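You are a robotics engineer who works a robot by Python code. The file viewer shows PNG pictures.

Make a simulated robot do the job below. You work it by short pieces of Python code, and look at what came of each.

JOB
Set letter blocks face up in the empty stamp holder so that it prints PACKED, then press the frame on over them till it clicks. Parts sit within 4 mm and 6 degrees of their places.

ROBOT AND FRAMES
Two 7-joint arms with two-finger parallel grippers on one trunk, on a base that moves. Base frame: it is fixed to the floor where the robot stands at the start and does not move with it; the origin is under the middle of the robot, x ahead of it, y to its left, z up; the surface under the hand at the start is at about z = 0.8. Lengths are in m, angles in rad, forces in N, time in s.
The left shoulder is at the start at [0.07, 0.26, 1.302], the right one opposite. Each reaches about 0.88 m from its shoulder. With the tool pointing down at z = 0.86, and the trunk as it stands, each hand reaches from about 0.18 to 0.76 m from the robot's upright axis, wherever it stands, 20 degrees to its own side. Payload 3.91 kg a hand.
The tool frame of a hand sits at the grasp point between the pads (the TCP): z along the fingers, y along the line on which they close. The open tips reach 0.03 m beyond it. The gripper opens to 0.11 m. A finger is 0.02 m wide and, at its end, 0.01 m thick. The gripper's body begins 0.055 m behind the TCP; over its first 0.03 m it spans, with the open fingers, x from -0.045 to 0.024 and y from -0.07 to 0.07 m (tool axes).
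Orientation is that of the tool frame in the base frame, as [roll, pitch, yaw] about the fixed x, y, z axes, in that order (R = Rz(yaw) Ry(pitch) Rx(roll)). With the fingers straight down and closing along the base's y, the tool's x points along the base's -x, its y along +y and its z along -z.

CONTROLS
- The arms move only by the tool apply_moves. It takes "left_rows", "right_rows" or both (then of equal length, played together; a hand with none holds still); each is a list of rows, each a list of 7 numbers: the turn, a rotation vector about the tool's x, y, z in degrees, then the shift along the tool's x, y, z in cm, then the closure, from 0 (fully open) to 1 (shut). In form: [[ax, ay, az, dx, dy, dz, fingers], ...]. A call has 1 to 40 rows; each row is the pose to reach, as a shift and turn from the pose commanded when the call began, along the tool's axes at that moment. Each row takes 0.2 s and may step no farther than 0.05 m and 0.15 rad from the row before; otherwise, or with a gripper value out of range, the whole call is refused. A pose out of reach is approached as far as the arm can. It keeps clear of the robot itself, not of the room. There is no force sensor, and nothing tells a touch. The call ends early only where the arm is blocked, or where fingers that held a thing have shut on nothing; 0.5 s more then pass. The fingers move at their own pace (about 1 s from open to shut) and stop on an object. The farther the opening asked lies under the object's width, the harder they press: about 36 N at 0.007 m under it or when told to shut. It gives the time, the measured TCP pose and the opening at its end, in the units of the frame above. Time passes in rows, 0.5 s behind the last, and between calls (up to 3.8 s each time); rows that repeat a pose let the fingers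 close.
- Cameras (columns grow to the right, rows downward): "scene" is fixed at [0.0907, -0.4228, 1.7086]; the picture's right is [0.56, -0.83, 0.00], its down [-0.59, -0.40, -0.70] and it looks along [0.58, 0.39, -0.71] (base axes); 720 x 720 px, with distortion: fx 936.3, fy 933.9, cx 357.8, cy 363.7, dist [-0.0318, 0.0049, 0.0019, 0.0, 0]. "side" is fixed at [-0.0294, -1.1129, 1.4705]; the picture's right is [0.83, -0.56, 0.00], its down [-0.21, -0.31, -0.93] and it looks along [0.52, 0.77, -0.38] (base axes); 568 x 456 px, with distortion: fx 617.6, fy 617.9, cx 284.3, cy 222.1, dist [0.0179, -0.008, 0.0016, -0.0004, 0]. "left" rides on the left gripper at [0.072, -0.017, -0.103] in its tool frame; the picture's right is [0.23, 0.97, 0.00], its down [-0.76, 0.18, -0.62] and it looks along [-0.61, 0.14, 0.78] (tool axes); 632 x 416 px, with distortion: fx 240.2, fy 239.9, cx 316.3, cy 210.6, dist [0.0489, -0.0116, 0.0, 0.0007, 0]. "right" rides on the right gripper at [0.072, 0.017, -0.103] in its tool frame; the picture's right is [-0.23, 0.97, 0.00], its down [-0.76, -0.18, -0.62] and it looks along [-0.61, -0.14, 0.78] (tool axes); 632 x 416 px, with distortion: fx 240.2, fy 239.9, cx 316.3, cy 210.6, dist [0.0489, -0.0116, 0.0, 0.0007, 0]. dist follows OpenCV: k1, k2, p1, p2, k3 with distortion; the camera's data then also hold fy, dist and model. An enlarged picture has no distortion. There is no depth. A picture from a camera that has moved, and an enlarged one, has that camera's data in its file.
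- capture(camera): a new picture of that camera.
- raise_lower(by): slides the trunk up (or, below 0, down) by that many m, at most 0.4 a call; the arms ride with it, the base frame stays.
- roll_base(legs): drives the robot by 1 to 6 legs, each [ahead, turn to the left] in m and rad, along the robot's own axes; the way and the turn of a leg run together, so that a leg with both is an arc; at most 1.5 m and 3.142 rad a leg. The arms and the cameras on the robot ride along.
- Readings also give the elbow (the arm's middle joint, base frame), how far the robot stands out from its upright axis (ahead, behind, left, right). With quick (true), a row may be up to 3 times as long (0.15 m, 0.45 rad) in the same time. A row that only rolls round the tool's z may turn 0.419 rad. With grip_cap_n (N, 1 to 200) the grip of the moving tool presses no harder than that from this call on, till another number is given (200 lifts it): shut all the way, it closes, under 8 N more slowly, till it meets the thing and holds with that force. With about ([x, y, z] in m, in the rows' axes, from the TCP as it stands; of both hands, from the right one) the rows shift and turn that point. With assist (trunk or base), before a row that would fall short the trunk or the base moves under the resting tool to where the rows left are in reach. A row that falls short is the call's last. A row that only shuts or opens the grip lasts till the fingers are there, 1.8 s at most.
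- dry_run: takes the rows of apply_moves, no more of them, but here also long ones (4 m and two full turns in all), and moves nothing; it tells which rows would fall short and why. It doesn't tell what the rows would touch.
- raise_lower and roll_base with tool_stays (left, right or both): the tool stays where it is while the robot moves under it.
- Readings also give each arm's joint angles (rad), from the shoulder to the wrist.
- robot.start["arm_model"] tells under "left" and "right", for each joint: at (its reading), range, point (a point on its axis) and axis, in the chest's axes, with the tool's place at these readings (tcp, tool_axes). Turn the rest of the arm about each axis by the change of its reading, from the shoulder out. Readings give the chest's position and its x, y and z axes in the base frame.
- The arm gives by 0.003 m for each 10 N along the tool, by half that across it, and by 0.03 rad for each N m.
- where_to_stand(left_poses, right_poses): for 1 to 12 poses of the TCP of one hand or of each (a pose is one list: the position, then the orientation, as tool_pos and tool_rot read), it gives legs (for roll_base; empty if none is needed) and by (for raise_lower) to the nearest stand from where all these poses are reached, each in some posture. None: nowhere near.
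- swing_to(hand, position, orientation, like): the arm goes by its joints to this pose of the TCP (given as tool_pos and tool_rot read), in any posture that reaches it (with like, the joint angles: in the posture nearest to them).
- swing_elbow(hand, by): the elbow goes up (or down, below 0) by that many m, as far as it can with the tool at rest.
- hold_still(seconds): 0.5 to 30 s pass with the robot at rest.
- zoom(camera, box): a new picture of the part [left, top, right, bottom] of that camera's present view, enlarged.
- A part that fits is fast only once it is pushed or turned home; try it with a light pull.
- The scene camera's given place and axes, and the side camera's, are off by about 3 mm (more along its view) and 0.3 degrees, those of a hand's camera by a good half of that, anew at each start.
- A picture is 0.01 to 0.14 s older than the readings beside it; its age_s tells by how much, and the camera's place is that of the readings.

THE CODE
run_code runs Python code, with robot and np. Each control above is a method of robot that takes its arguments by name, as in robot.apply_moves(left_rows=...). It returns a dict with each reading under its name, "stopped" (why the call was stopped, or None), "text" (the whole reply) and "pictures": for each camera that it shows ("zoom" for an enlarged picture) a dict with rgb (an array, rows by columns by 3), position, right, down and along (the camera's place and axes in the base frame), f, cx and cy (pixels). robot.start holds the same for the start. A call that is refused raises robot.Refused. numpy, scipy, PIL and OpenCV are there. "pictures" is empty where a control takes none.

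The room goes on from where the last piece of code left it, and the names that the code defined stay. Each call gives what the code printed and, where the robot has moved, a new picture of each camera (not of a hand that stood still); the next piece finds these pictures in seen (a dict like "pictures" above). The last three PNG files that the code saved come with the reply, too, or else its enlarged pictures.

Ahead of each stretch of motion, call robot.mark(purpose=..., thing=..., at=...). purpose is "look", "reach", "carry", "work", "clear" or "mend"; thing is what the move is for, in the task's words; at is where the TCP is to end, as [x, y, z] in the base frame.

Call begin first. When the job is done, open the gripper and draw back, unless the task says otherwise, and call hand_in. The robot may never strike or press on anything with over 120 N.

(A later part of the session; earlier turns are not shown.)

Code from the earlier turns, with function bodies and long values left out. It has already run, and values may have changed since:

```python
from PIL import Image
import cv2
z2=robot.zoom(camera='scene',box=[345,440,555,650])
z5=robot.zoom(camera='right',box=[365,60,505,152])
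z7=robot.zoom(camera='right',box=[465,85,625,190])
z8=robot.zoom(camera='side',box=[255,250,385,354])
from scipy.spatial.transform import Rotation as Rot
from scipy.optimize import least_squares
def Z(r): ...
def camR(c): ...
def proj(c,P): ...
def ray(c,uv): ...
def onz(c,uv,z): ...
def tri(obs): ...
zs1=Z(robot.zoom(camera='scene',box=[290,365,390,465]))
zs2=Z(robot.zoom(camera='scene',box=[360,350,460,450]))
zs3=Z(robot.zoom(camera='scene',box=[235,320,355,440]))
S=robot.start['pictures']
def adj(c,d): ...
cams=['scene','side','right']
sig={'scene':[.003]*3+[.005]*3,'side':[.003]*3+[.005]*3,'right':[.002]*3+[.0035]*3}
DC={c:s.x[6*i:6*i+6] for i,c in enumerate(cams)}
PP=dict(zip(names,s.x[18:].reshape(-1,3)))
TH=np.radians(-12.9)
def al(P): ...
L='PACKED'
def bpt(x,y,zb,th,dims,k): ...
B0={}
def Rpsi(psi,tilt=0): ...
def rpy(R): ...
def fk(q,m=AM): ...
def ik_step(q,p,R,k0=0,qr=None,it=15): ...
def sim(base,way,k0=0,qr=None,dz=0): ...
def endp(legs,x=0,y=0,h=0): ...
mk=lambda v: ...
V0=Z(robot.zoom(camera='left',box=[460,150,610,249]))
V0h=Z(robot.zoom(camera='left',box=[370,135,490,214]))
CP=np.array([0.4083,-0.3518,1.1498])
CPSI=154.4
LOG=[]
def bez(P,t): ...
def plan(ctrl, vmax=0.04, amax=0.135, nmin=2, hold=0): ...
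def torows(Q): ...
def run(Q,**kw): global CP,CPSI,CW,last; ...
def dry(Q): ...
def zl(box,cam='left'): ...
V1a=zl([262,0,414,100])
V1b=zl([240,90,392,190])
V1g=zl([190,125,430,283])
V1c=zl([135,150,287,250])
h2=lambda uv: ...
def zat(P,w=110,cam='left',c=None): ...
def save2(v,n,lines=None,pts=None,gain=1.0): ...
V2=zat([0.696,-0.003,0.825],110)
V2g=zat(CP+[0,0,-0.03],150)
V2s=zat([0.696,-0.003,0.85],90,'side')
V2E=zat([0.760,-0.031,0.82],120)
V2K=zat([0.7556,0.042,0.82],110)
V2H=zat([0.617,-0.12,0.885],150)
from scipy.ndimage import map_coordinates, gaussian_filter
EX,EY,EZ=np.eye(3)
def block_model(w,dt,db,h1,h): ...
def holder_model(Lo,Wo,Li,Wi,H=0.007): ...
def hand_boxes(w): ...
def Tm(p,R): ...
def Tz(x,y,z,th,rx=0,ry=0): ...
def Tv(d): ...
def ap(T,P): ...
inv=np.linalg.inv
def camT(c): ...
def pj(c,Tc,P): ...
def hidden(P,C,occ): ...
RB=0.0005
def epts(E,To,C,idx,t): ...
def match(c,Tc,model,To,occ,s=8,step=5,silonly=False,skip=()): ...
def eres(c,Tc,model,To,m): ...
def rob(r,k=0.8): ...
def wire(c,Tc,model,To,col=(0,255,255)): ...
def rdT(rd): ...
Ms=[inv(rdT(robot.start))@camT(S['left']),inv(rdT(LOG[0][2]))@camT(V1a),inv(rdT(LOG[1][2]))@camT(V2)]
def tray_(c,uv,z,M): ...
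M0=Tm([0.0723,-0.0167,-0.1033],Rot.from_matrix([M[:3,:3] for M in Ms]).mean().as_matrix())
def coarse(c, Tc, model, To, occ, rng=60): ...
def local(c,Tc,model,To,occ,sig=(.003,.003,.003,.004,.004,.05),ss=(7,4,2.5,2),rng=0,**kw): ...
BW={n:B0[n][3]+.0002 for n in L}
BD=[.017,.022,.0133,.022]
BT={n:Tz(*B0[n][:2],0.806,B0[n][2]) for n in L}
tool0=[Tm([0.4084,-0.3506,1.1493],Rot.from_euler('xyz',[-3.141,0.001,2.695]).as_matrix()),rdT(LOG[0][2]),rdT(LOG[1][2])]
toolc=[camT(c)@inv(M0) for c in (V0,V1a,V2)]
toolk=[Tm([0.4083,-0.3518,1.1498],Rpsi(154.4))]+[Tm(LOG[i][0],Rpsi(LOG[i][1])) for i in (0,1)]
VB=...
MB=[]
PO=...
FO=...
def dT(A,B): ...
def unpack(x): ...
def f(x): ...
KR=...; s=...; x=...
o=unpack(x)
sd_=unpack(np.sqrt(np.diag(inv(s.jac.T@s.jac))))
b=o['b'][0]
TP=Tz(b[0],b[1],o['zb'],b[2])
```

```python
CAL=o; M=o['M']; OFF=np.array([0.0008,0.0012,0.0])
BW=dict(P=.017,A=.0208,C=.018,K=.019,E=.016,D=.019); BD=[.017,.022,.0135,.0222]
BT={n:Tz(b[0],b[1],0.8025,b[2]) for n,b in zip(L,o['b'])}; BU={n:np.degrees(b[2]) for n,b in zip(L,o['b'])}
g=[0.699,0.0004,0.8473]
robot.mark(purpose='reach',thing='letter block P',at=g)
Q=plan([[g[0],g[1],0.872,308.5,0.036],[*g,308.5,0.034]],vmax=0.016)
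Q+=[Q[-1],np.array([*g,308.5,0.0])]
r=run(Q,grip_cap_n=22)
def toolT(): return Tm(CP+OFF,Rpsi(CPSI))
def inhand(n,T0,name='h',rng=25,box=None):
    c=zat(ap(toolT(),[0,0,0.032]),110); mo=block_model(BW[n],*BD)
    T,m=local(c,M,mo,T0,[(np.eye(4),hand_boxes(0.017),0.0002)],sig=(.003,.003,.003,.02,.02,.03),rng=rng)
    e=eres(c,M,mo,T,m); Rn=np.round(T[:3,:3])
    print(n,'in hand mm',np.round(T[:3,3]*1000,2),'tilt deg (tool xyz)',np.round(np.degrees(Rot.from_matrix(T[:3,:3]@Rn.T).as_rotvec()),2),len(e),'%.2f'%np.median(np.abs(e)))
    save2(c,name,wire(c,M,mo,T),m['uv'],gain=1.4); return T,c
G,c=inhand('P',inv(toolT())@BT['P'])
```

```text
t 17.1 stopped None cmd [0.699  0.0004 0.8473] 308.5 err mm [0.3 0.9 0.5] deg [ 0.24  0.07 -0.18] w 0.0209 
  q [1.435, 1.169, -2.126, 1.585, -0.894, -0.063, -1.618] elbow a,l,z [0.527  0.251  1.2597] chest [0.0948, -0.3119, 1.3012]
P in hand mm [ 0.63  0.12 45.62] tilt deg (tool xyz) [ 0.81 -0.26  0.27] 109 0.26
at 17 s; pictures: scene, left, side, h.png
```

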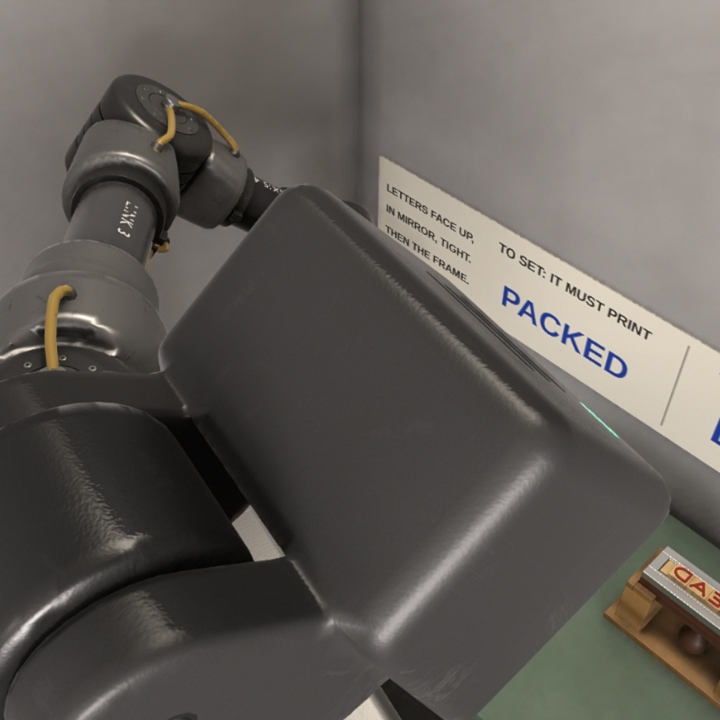

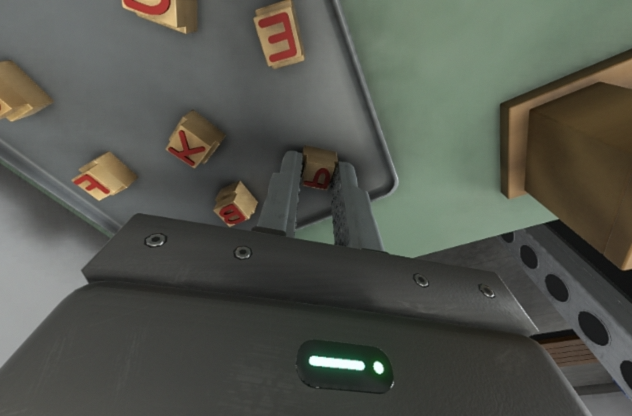

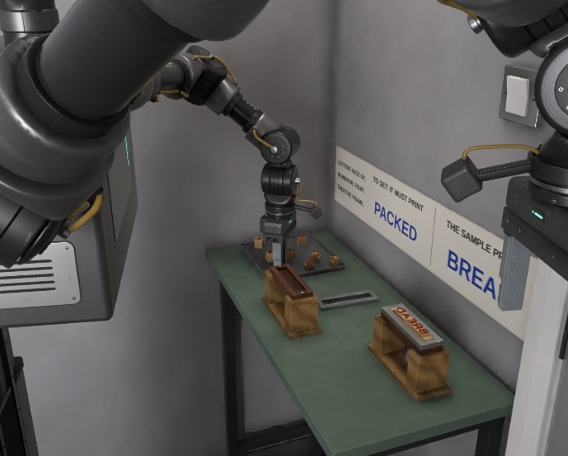

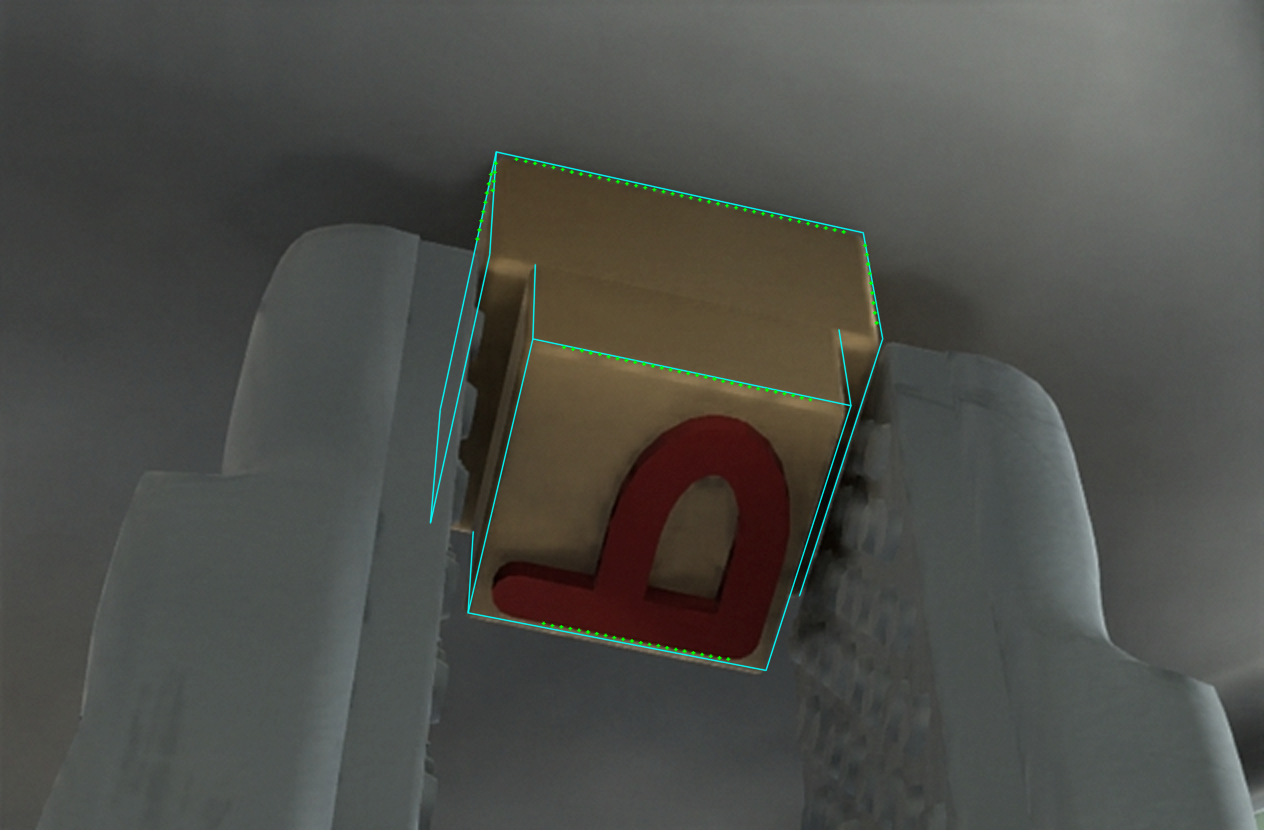

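```python
print(robot.capture(camera='left')['text'])
_match=match
def match(c,Tc,model,To,occ,s=8,**kw):
    if '_g' not in c:
        im=c['rgb'].astype(float); g=gaussian_filter(im,(0.7,0.7,0))
        red=(g[...,0]>1.9*g[...,1]+4)&(g[...,0]>35); red=cv2.dilate(red.astype(np.uint8),np.ones((3,3),np.uint8))
        if c.get('nored'): g=gaussian_filter(cv2.inpaint(np.ascontiguousarray(c['rgb']),red,1,cv2.INPAINT_NS).astype(float),(0.7,0.7,0))
        c['_g']=g
    return _match(c,Tc,model,To,occ,s,**kw)
V3=dict(c); V3.pop('_g'); V3['nored']=True
V3E=zat(ap(BT['E'],[0,0,.015]),130); V3K=zat(ap(BT['K'],[0,0,.015]),110)
for n,a,b in (('P',V2,V3),('E',V2E,V3E),('K',V2K,V3K)):
    mo=block_model(BW[n],*BD)
    Ta,_=local(a,M,mo,inv(CAL['T'][2])@BT[n],[],rng=20)
    Tb,m=local(b,M,mo,inv(toolT())@BT[n],[(np.eye(4),hand_boxes(0.025),0)],rng=30)
    print(n,Ta[:3,3]*1000,Tb[:3,3]*1000,(Ta-Tb)[:3,3]*1000)
    if n=='P': save2(b,'h',wire(b,M,mo,Tb),m['uv'],gain=1.6)
for uv in [(478,250),(888,342)]: print(tray_(V3,h2(uv),0.03,M)*1000)
save2(V3,'h0',gain=2)
V3s=zat([0.70,0.0,0.83],90,'side'); save2(V3s,'v3s')
```

```text
taken
P [ 0.1527 -5.644  82.1535] [ 1.4444 -0.0191 43.7456] [-1.2916 -5.625  38.4078]
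E [ 60.942  -38.1891  82.8104] [ 62.7024 -31.4423  43.9466] [-1.7603 -6.7467 38.8638]
K [  0.1676 -79.8785  82.5007] [  2.2367 -73.7318  44.025 ] [-2.0691 -6.1468 38.4758]
[ 10.2823 -11.3713  30.    ]
[10.0899 11.2331 30.    ]
at 17 s; pictures: h.png, h0.png, v3s.png
```

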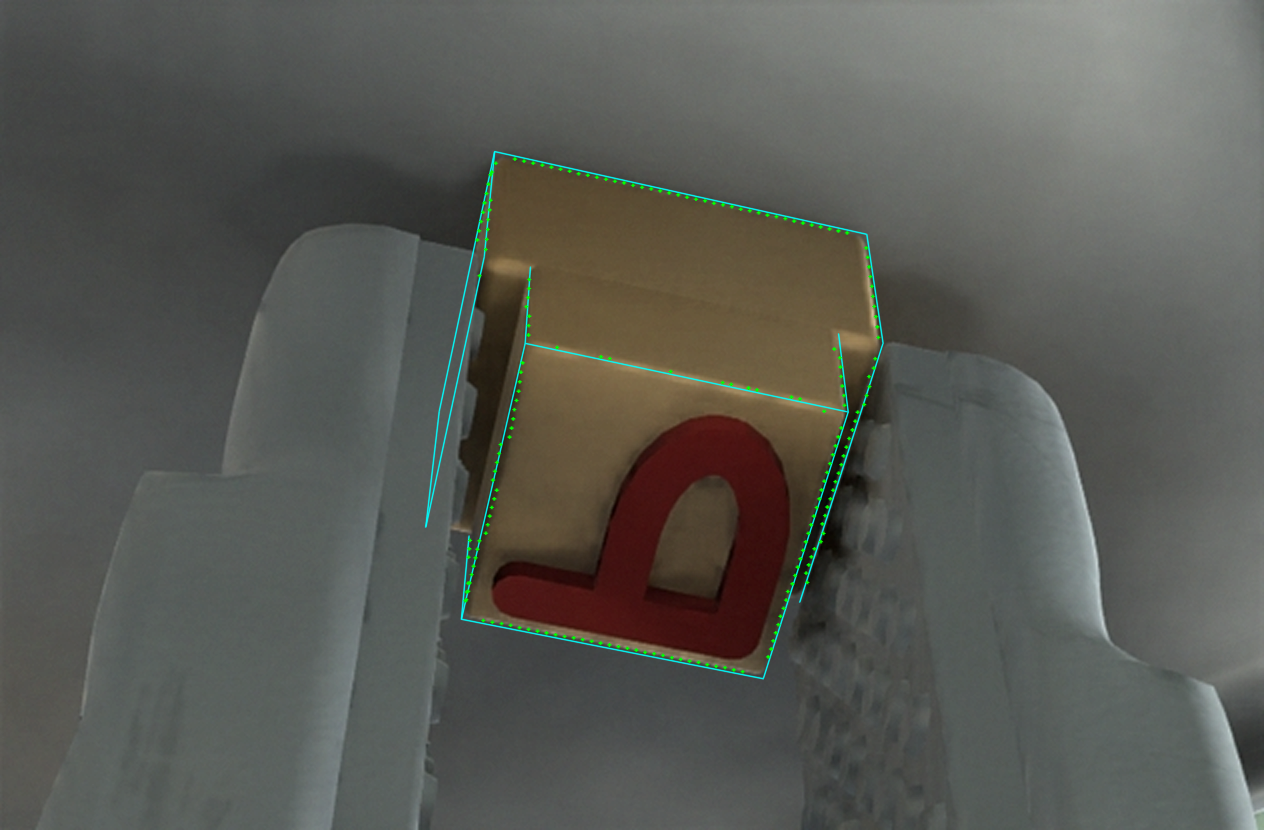

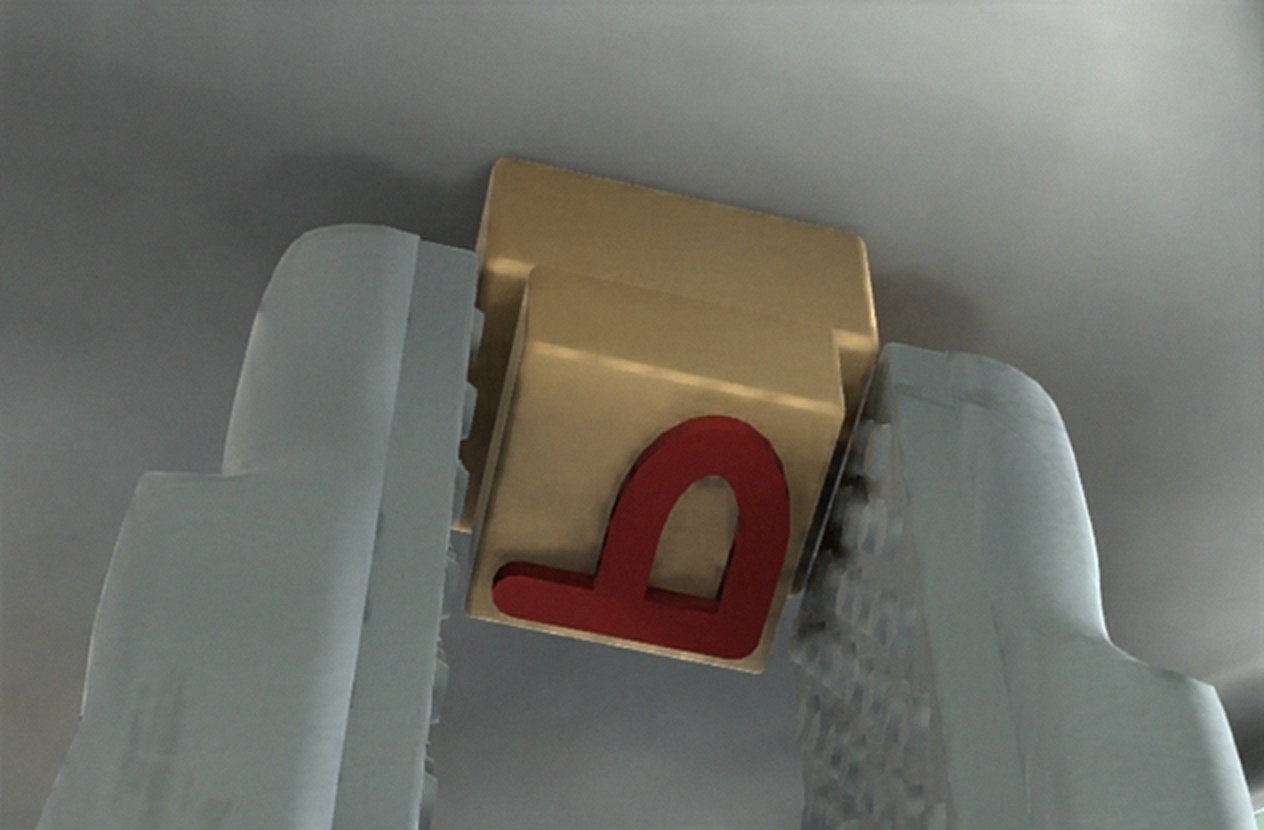

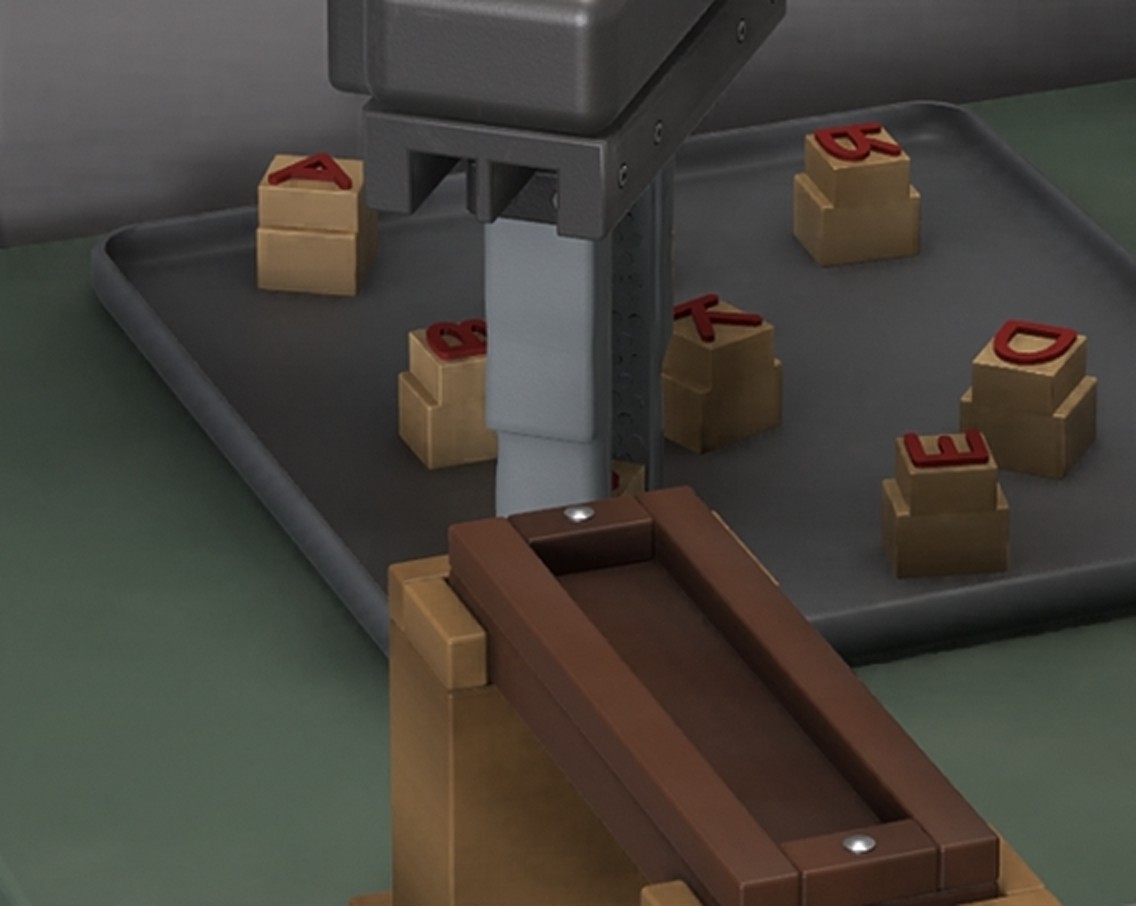

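```python
V3w=zl([400,250,510,322]); save2(V3w,'v3w',gain=1.5)
Cs=camT(adj(V2s,CAL['D']['side']))
# side view: finger tip corner and P top at the hover; displacement of a screw to now
T2=CAL['T'][2]
tip=ap(T2,[0.010,-0.0186,0.030]); print('tip pred',(pj(V2s,Cs,tip)+.5)*2-.5,'seen (672,398)')
TP=Tz(*CAL['b'][0,:2],CAL['zb'],CAL['b'][0,2])
for sx in (1,-1):
    for sy in (1,-1): print('P top',(pj(V2s,Cs,ap(TP,[sx*.0085,sy*.0085,CAL['bd'][3]]))+.5)*2-.5,(pj(V3s,Cs,ap(TP,[sx*.0085,sy*.0085,CAL['bd'][3]]))+.5)*2-.5)
scr=[0.02,0.043,-0.062]
for dz in (0.0377,0.0385):
    a=ap(T2,scr); b=ap(T2,np.array(scr)+[-0.0012,-0.006,dz])
    print(dz,(pj(V3s,Cs,b)-pj(V2s,Cs,a))*2,'seen',np.array([623,175])-[628,77])
Image.fromarray(V2s['rgb'][170:320,230:380]).resize((900,900),Image.BICUBIC).save('c1.png')
Image.fromarray(V3s['rgb'][170:320,230:380]).resize((900,900),Image.BICUBIC).save('c2.png')
a=cv2.cvtColor(V2s['rgb'],cv2.COLOR_RGB2GRAY); b=cv2.cvtColor(V3s['rgb'],cv2.COLOR_RGB2GRAY)
up=lambda a:cv2.resize(a,None,fx=4,fy=4,interpolation=cv2.INTER_CUBIC)
for (x0,y0,x1,y1) in [(305,10,340,50),(250,165,295,195)]:
    R_=cv2.matchTemplate(up(b),up(a)[4*y0:4*y1,4*x0:4*x1],cv2.TM_CCOEFF_NORMED); _,mv,_,lc_=cv2.minMaxLoc(R_); print(mv,(np.array(lc_)/4-[x0,y0])*2)
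```

```text
tip pred [673.1374 391.1637] seen (672,398)
P top [627.6139 582.6691] [615.9545 502.5644]
P top [543.3321 570.6563] [530.5152 490.3866]
P top [654.9512 545.6559] [643.6673 465.0428]
P top [571.4292 533.8851] [558.9981 453.1103]
0.0377 [-7.6951 93.5617] seen [-5 98]
0.0385 [-7.7045 97.6285] seen [-5 98]
0.703420877456665 [-5.5 98. ]
0.9354316592216492 [ 6. 77.]
at 17 s; pictures: v3w.png, c1.png, c2.png
```

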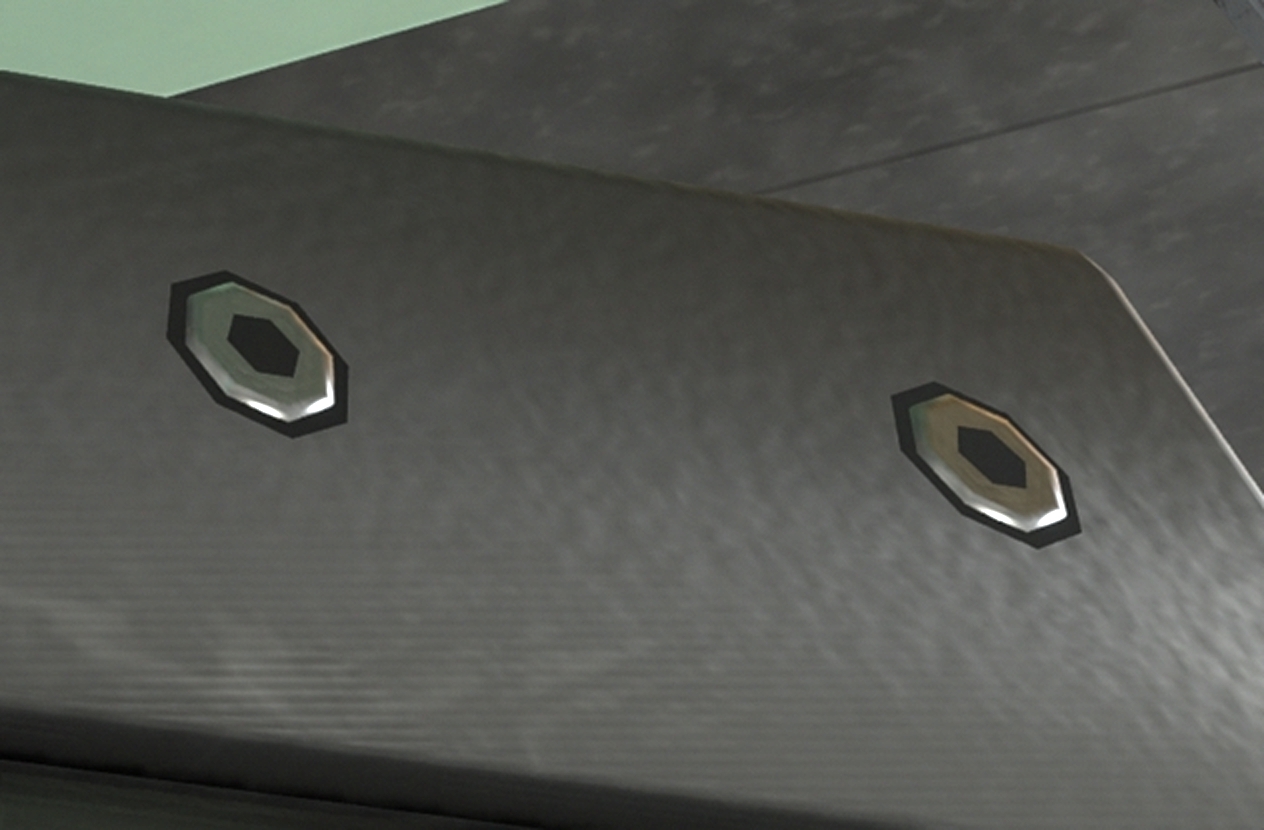

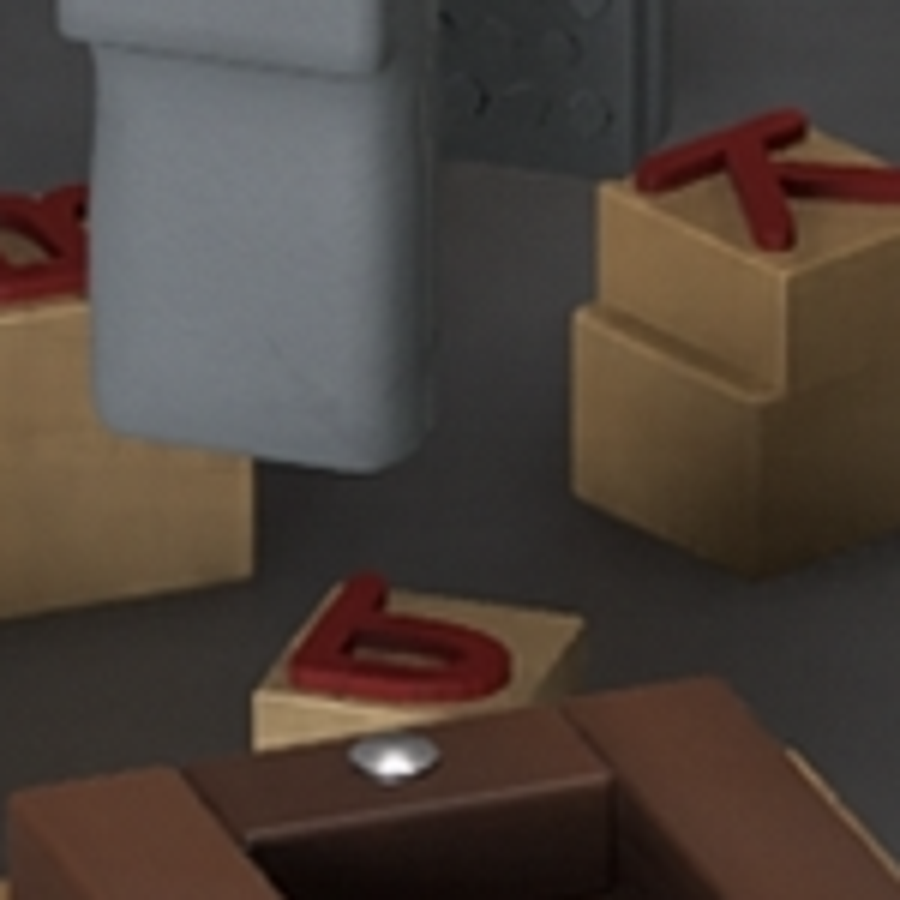

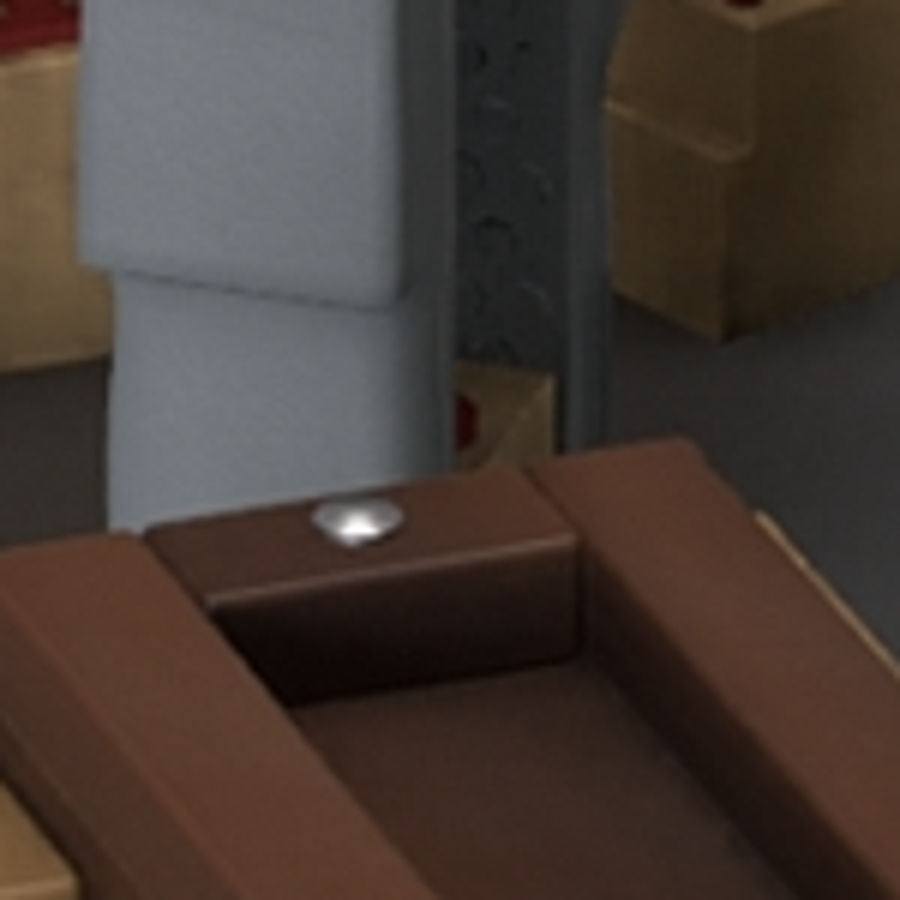

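```python
g=[0.6995,-0.0002,0.8495]
robot.mark(purpose='mend',thing='letter block P',at=g)
r=run([np.array([*CP,CPSI,0.027]),np.array([*CP,CPSI,0.027]),np.array([*g,CPSI,0.027]),np.array([*g,CPSI,0.027]),np.array([*g,CPSI,0.0])])
def inhand(n,T0,name='h',rng=25,sig=(.003,.003,.003,.01,.02,.01)):
    c=zat(ap(toolT(),[0,0,0.032]),110); c['nored']=True; mo=block_model(BW[n],*BD)
    T,m=local(c,M,mo,T0,[(np.eye(4),hand_boxes(0.0185),0)],sig=sig,rng=rng,step=3)
    e=eres(c,M,mo,T,m); Rn=np.round(T[:3,:3])
    print(n,'in hand mm',np.round(T[:3,3]*1000,2),'tilt deg (tool xyz)',np.round(np.degrees(Rot.from_matrix(T[:3,:3]@Rn.T).as_rotvec()),2),len(e),'%.2f'%np.median(np.abs(e)))
    save2(c,name,wire(c,M,mo,T),m['uv'],gain=1.5); return T,c
def G0(opt,x=0,z=0.0455): return Tm([x,0,z],np.array([[0,1,0],[1,0,0],[0,0,-1]]) if opt==1 else np.array([[0,-1,0],[-1,0,0],[0,0,-1]]))
G,c=inhand('P',G0(1,0.0007))
```

```text
t 19.2 stopped None cmd [ 0.6995 -0.0002  0.8495] 308.5 err mm [1.9 1.2 0. ] deg [ 0.19  0.12 -0.18] w 0.0161 
  q [1.44, 1.169, -2.122, 1.585, -0.902, -0.061, -1.618] elbow a,l,z [0.5239 0.2491 1.2642] chest [0.0947, -0.312, 1.3012]
P in hand mm [ 0.55  0.09 46.92] tilt deg (tool xyz) [ 0.13  1.09 -0.01] 206 0.02
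at 19 s; pictures: scene, left, side, h.png
```

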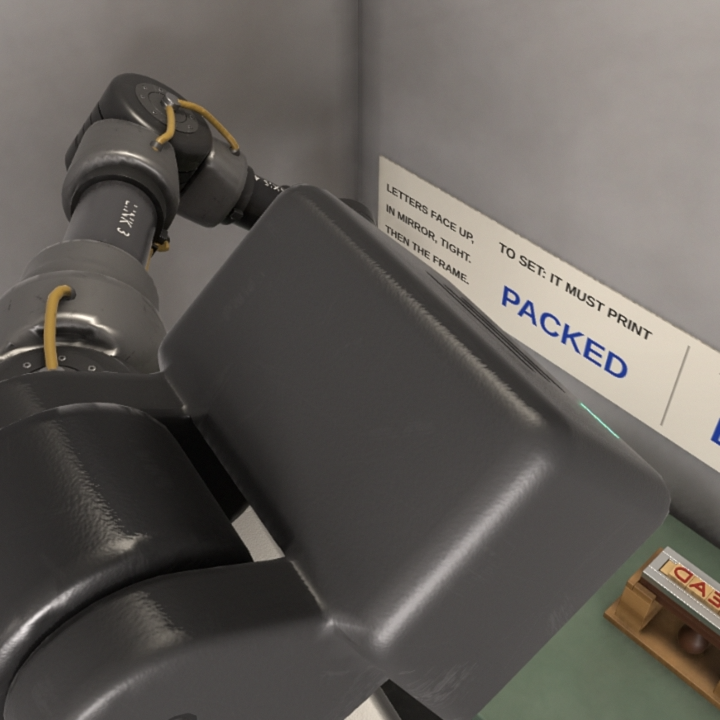

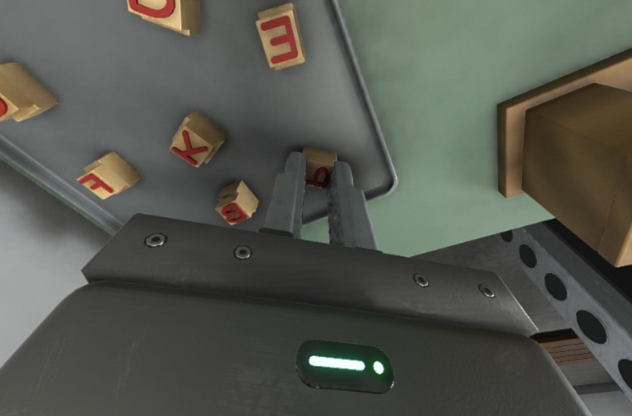

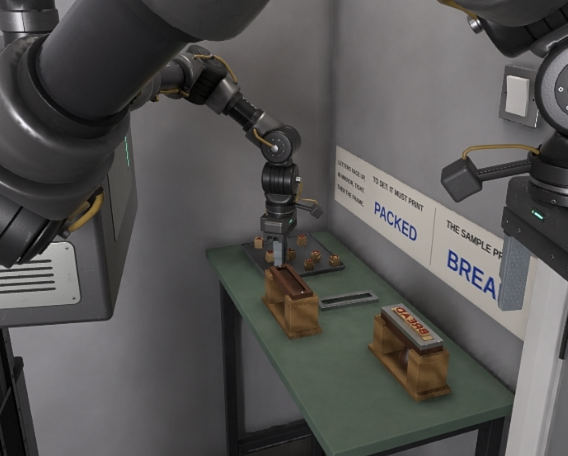

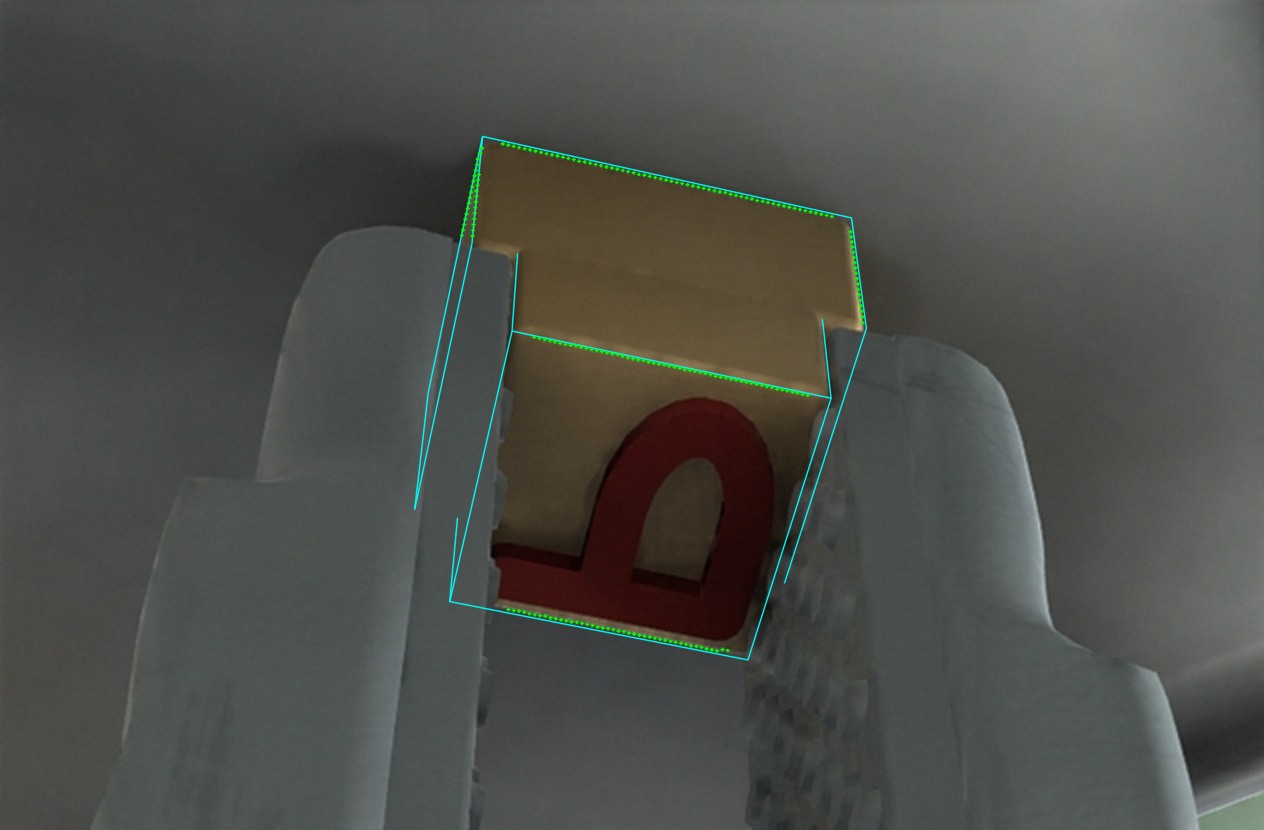

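```python
for n in 'EK':
    b=zat(ap(BT[n],[0,0,.015]),130); Tb,m=local(b,M,block_model(BW[n],*BD),inv(toolT())@BT[n],[],rng=30); print(n,Tb[:3,3]*1000)
G,cG=inhand('P',G0(1,0.0007,0.046),sig=(.003,.003,.0002,.002,.002,.002))
# holder from the view on the way in
pb=CAL['p']; hc=pb.mean(0); hth=np.arctan2(*(pb[0]-pb[1])[[1,0]])-np.pi/2; print(hc,np.degrees(hth))
C1=CAL['T'][1]@M; C2=CAL['T'][2]@M
views=[(V1a,C1),(V1b,C1),(V2H,C2),(V2s,Cs),(V3s,Cs),(Z(z5),camT(adj(Z(z5),CAL['D']['right']))),(Z(z2),camT(adj(Z(z2),CAL['D']['scene'])))]
x=np.array([hc[0],hc[1],0.886,hth,.1335,.0432,.1125,.0228]); RB=0.0007
for s_ in (5,3,2):
    ms=[match(c,C,holder_model(*x[4:]),Tz(*x[:4]),[],s_) for c,C in views]
    x=least_squares(lambda x:np.concatenate([rob(eres(c,C,holder_model(*x[4:]),Tz(*x[:4]),m))*m['w'] for (c,C),m in zip(views,ms)]),x,x_scale=.001).x
    print(x[:3],np.degrees(x[3]),x[4:]*1000)
RB=0.0005
HD=x[4:].copy(); HT=Tz(*x[:4]); HTH=np.degrees(x[3])
for i in (0,1,2): save2(views[i][0],f'hv{i}',wire(*views[i],holder_model(*HD),HT),ms[i]['uv'],gain=1.6)
```

```text
E [ 61.8191 -30.9497  46.3855]
K [  1.2048 -73.3995  46.9443]
P in hand mm [ 0.81 -0.01 46.11] tilt deg (tool xyz) [-0.06  0.08 -0.02] 197 0.25
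[ 0.6075 -0.1778  0.8867] -12.756650975538427
[ 0.6075 -0.1776  0.8864] -12.747796956270822 [134.1204  43.876  113.291   23.3286]
[ 0.6075 -0.1776  0.8864] -12.72627905159042 [134.1613  43.9297 113.264   23.3401]
[ 0.6075 -0.1776  0.8864] -12.717469206052668 [134.1782  43.9311 113.2465  23.3445]
at 19 s; pictures: hv0.png, hv1.png, hv2.png
```

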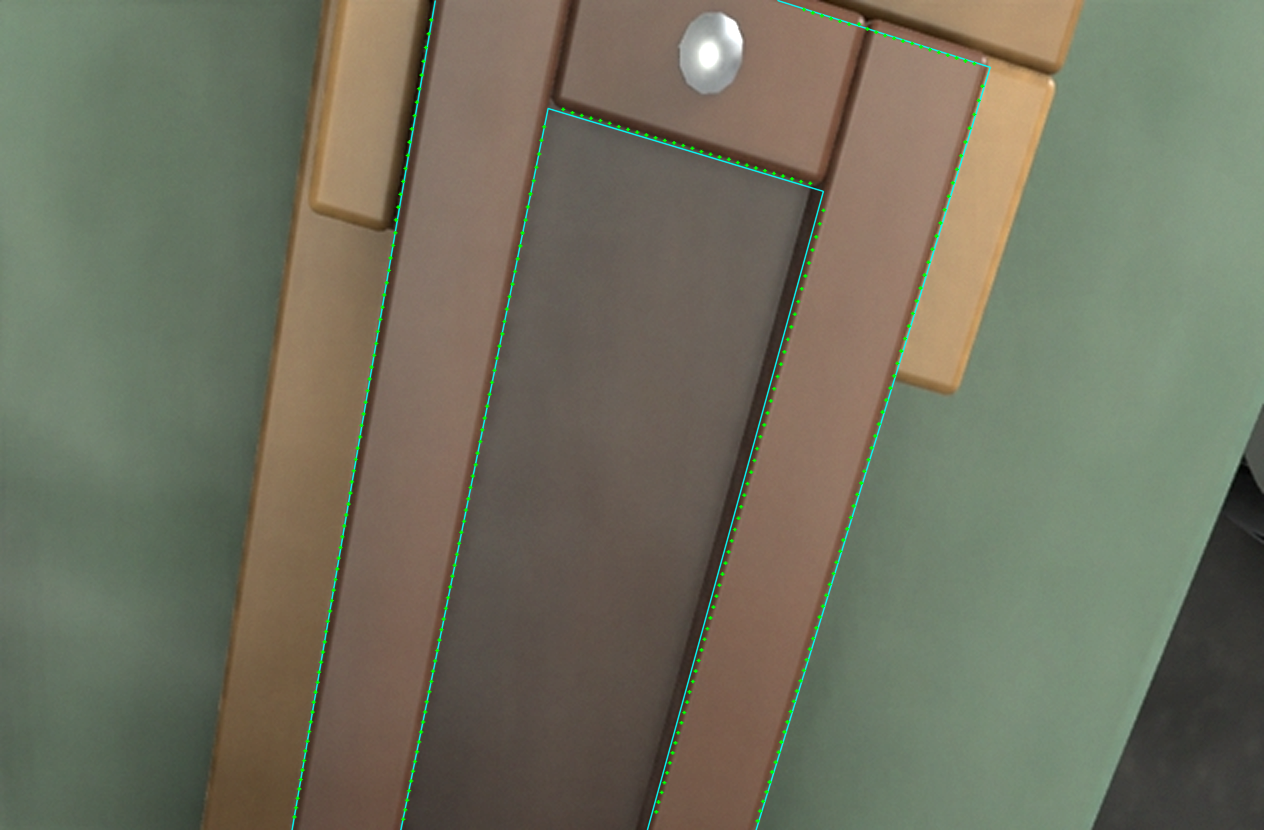

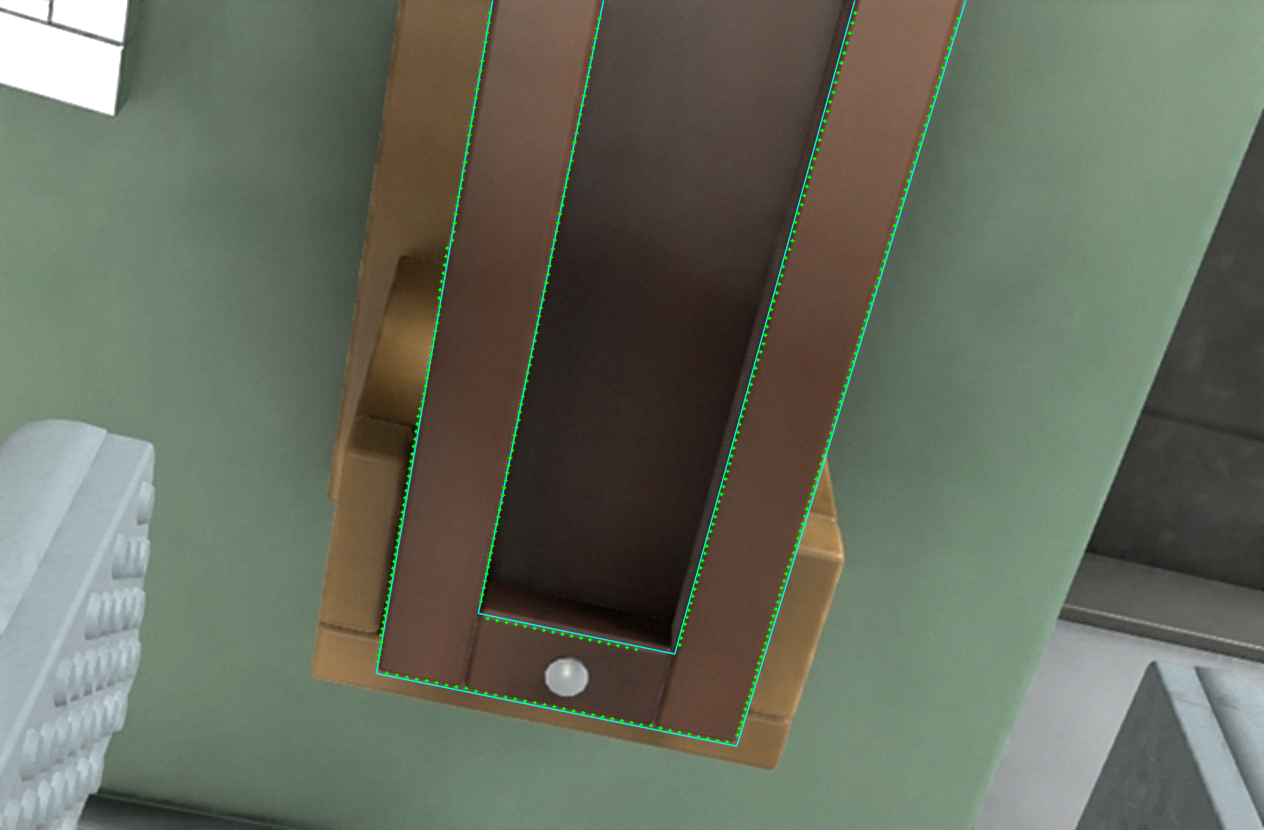

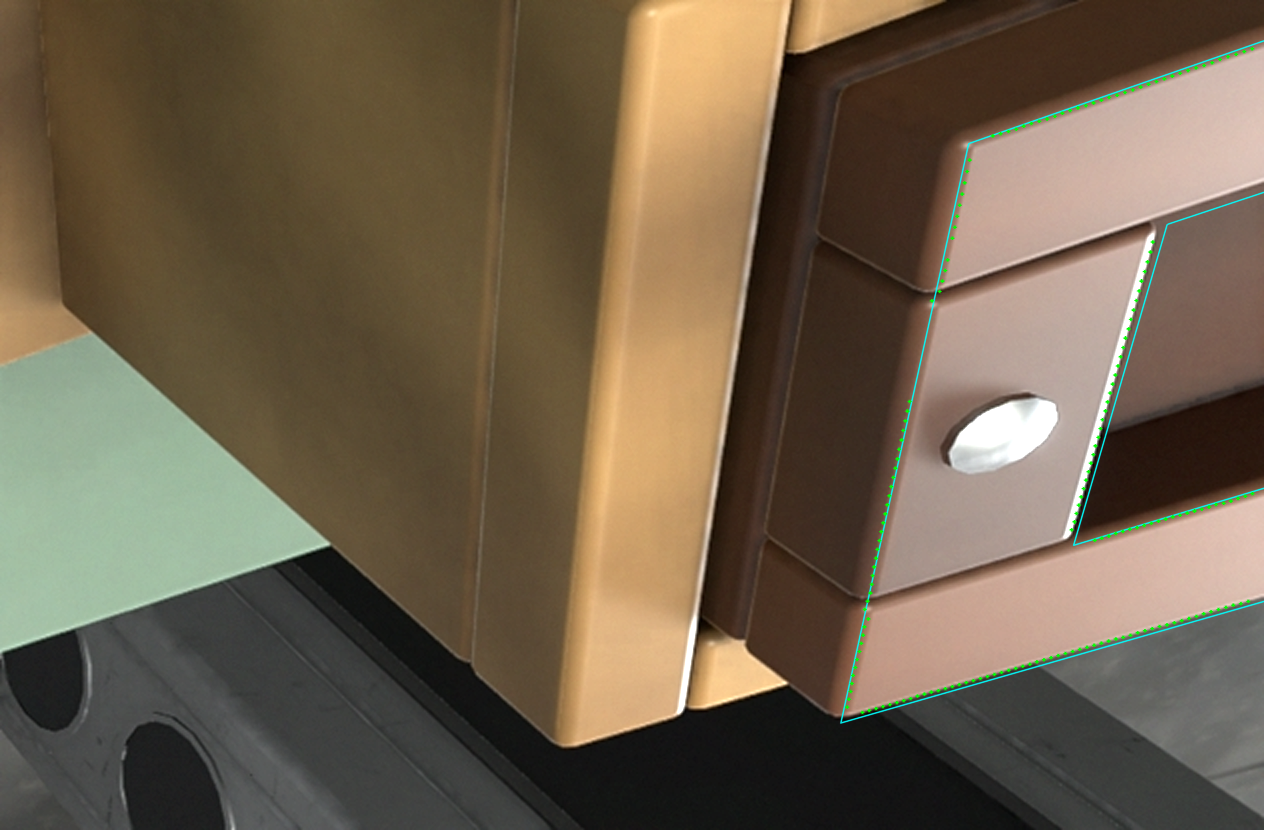

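```python
HT=Tz(0.6075,-0.1776,0.8875,np.radians(HTH)); HD=np.array([.1334,.0435,.1125,.0231])
def goal(G,s,h,opt,HT_=None,dx=0):
    # TCP command that puts the held block's foot centre at s along the slot, h above the rim
    psi=HTH+(450 if opt==1 else 270)
    return [*(ap(HT if HT_ is None else HT_,[dx,s,h])-Rpsi(psi)@G[:3,3]-OFF),psi]
g=goal(G,-0.0445,0.006,1)
robot.mark(purpose='carry',thing='letter block P',at=[float(v) for v in goal(G,-0.0477,-0.007,1)[:3]])
Q=plan([[CP[0],CP[1],1.01,CPSI,0],[g[0],g[1],0.99,g[3],0],[*g,0]]); print(len(Q),dry(Q))
r=run(Q)
def look_holder(occ=[],ss=(-0.05,-0.01,0.035),w=130,rng=22,name='hv',sig=(.003,.003,.002,.003,.003,.01),save=True,T0=None):
    global RB
    T0=inv(toolT())@HT if T0 is None else T0; c0=robot.capture(camera='left')['pictures']['left']
    cs=[zat(ap(HT,[0,s,0]),w,c=c0) for s in ss]; mo=holder_model(*HD); RB=0.0007
    if rng: T0=coarse(cs[0],M,mo,T0,occ,rng)
    x=np.zeros(6)
    for s_ in (8,4,2.5,2):
        ms=[match(c,M,mo,T0@Tv(x),occ,s_) for c in cs]
        x=least_squares(lambda x:np.concatenate([rob(eres(c,M,mo,T0@Tv(x),m))*m['w']*.4 for c,m in zip(cs,ms)]+[x/np.array(sig)]),x,x_scale=sig).x
    T=T0@Tv(x); e=np.concatenate([eres(c,M,mo,T,m) for c,m in zip(cs,ms)]); RB=0.0005
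    d=dT(HT,toolT()@T); print('holder vs expected mm',np.round(d[:3]*1000,2),'deg',np.round(np.degrees(d[3:]),2),len(e),'%.2f'%np.median(np.abs(e)))
    if save:
        for i,(c,m) in enumerate(zip(cs,ms)): save2(c,f'{name}{i}',wire(c,M,mo,T),m['uv'],gain=1.5)
    return T,cs
def rel(TH_,G):
    d=dT(TH_,G); print('block in holder: across %.2f along %.2f foot height %.2f mm; tilt'%tuple(d[:3]*1000),np.round(np.degrees(d[3:]),2)); return d
occ=[(np.eye(4),hand_boxes(0.017),0.001),(G,block_model(BW['P'],*BD)[1],0.0007)]
THt,cs=look_holder(occ,ss=(-0.045,0.0,0.03))
G2,cG2=inhand('P',G,rng=0,sig=(.003,.003,.0002,.002,.002,.002)); d=rel(THt,G2)
```

```text
20 every row is in reach
t 23.7 stopped None cmd [ 0.5967 -0.223   0.9396] 437.3 err mm [ 0.7  1.8 -0.8] deg [-0.42 -0.06  0.01] w 0.016 
  q [1.571, 0.791, -1.974, 2.121, -1.218, -0.208, 1.518] elbow a,l,z [0.6217 0.1356 1.2875] chest [0.0947, -0.311, 1.3013]
holder vs expected mm [-0.44 -1.15  0.71] deg [-0.02  0.1  -0.1 ] 899 0.52
P in hand mm [ 0.85 -0.03 46.19] tilt deg (tool xyz) [-0.09  0.17 -0.05] 170 0.25
block in holder: across 0.48 along -43.32 foot height 5.20 mm; tilt [ 0.19 -0.19  0.15]
at 24 s; pictures: scene, left, side, hv1.png, hv2.png, h.png
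```

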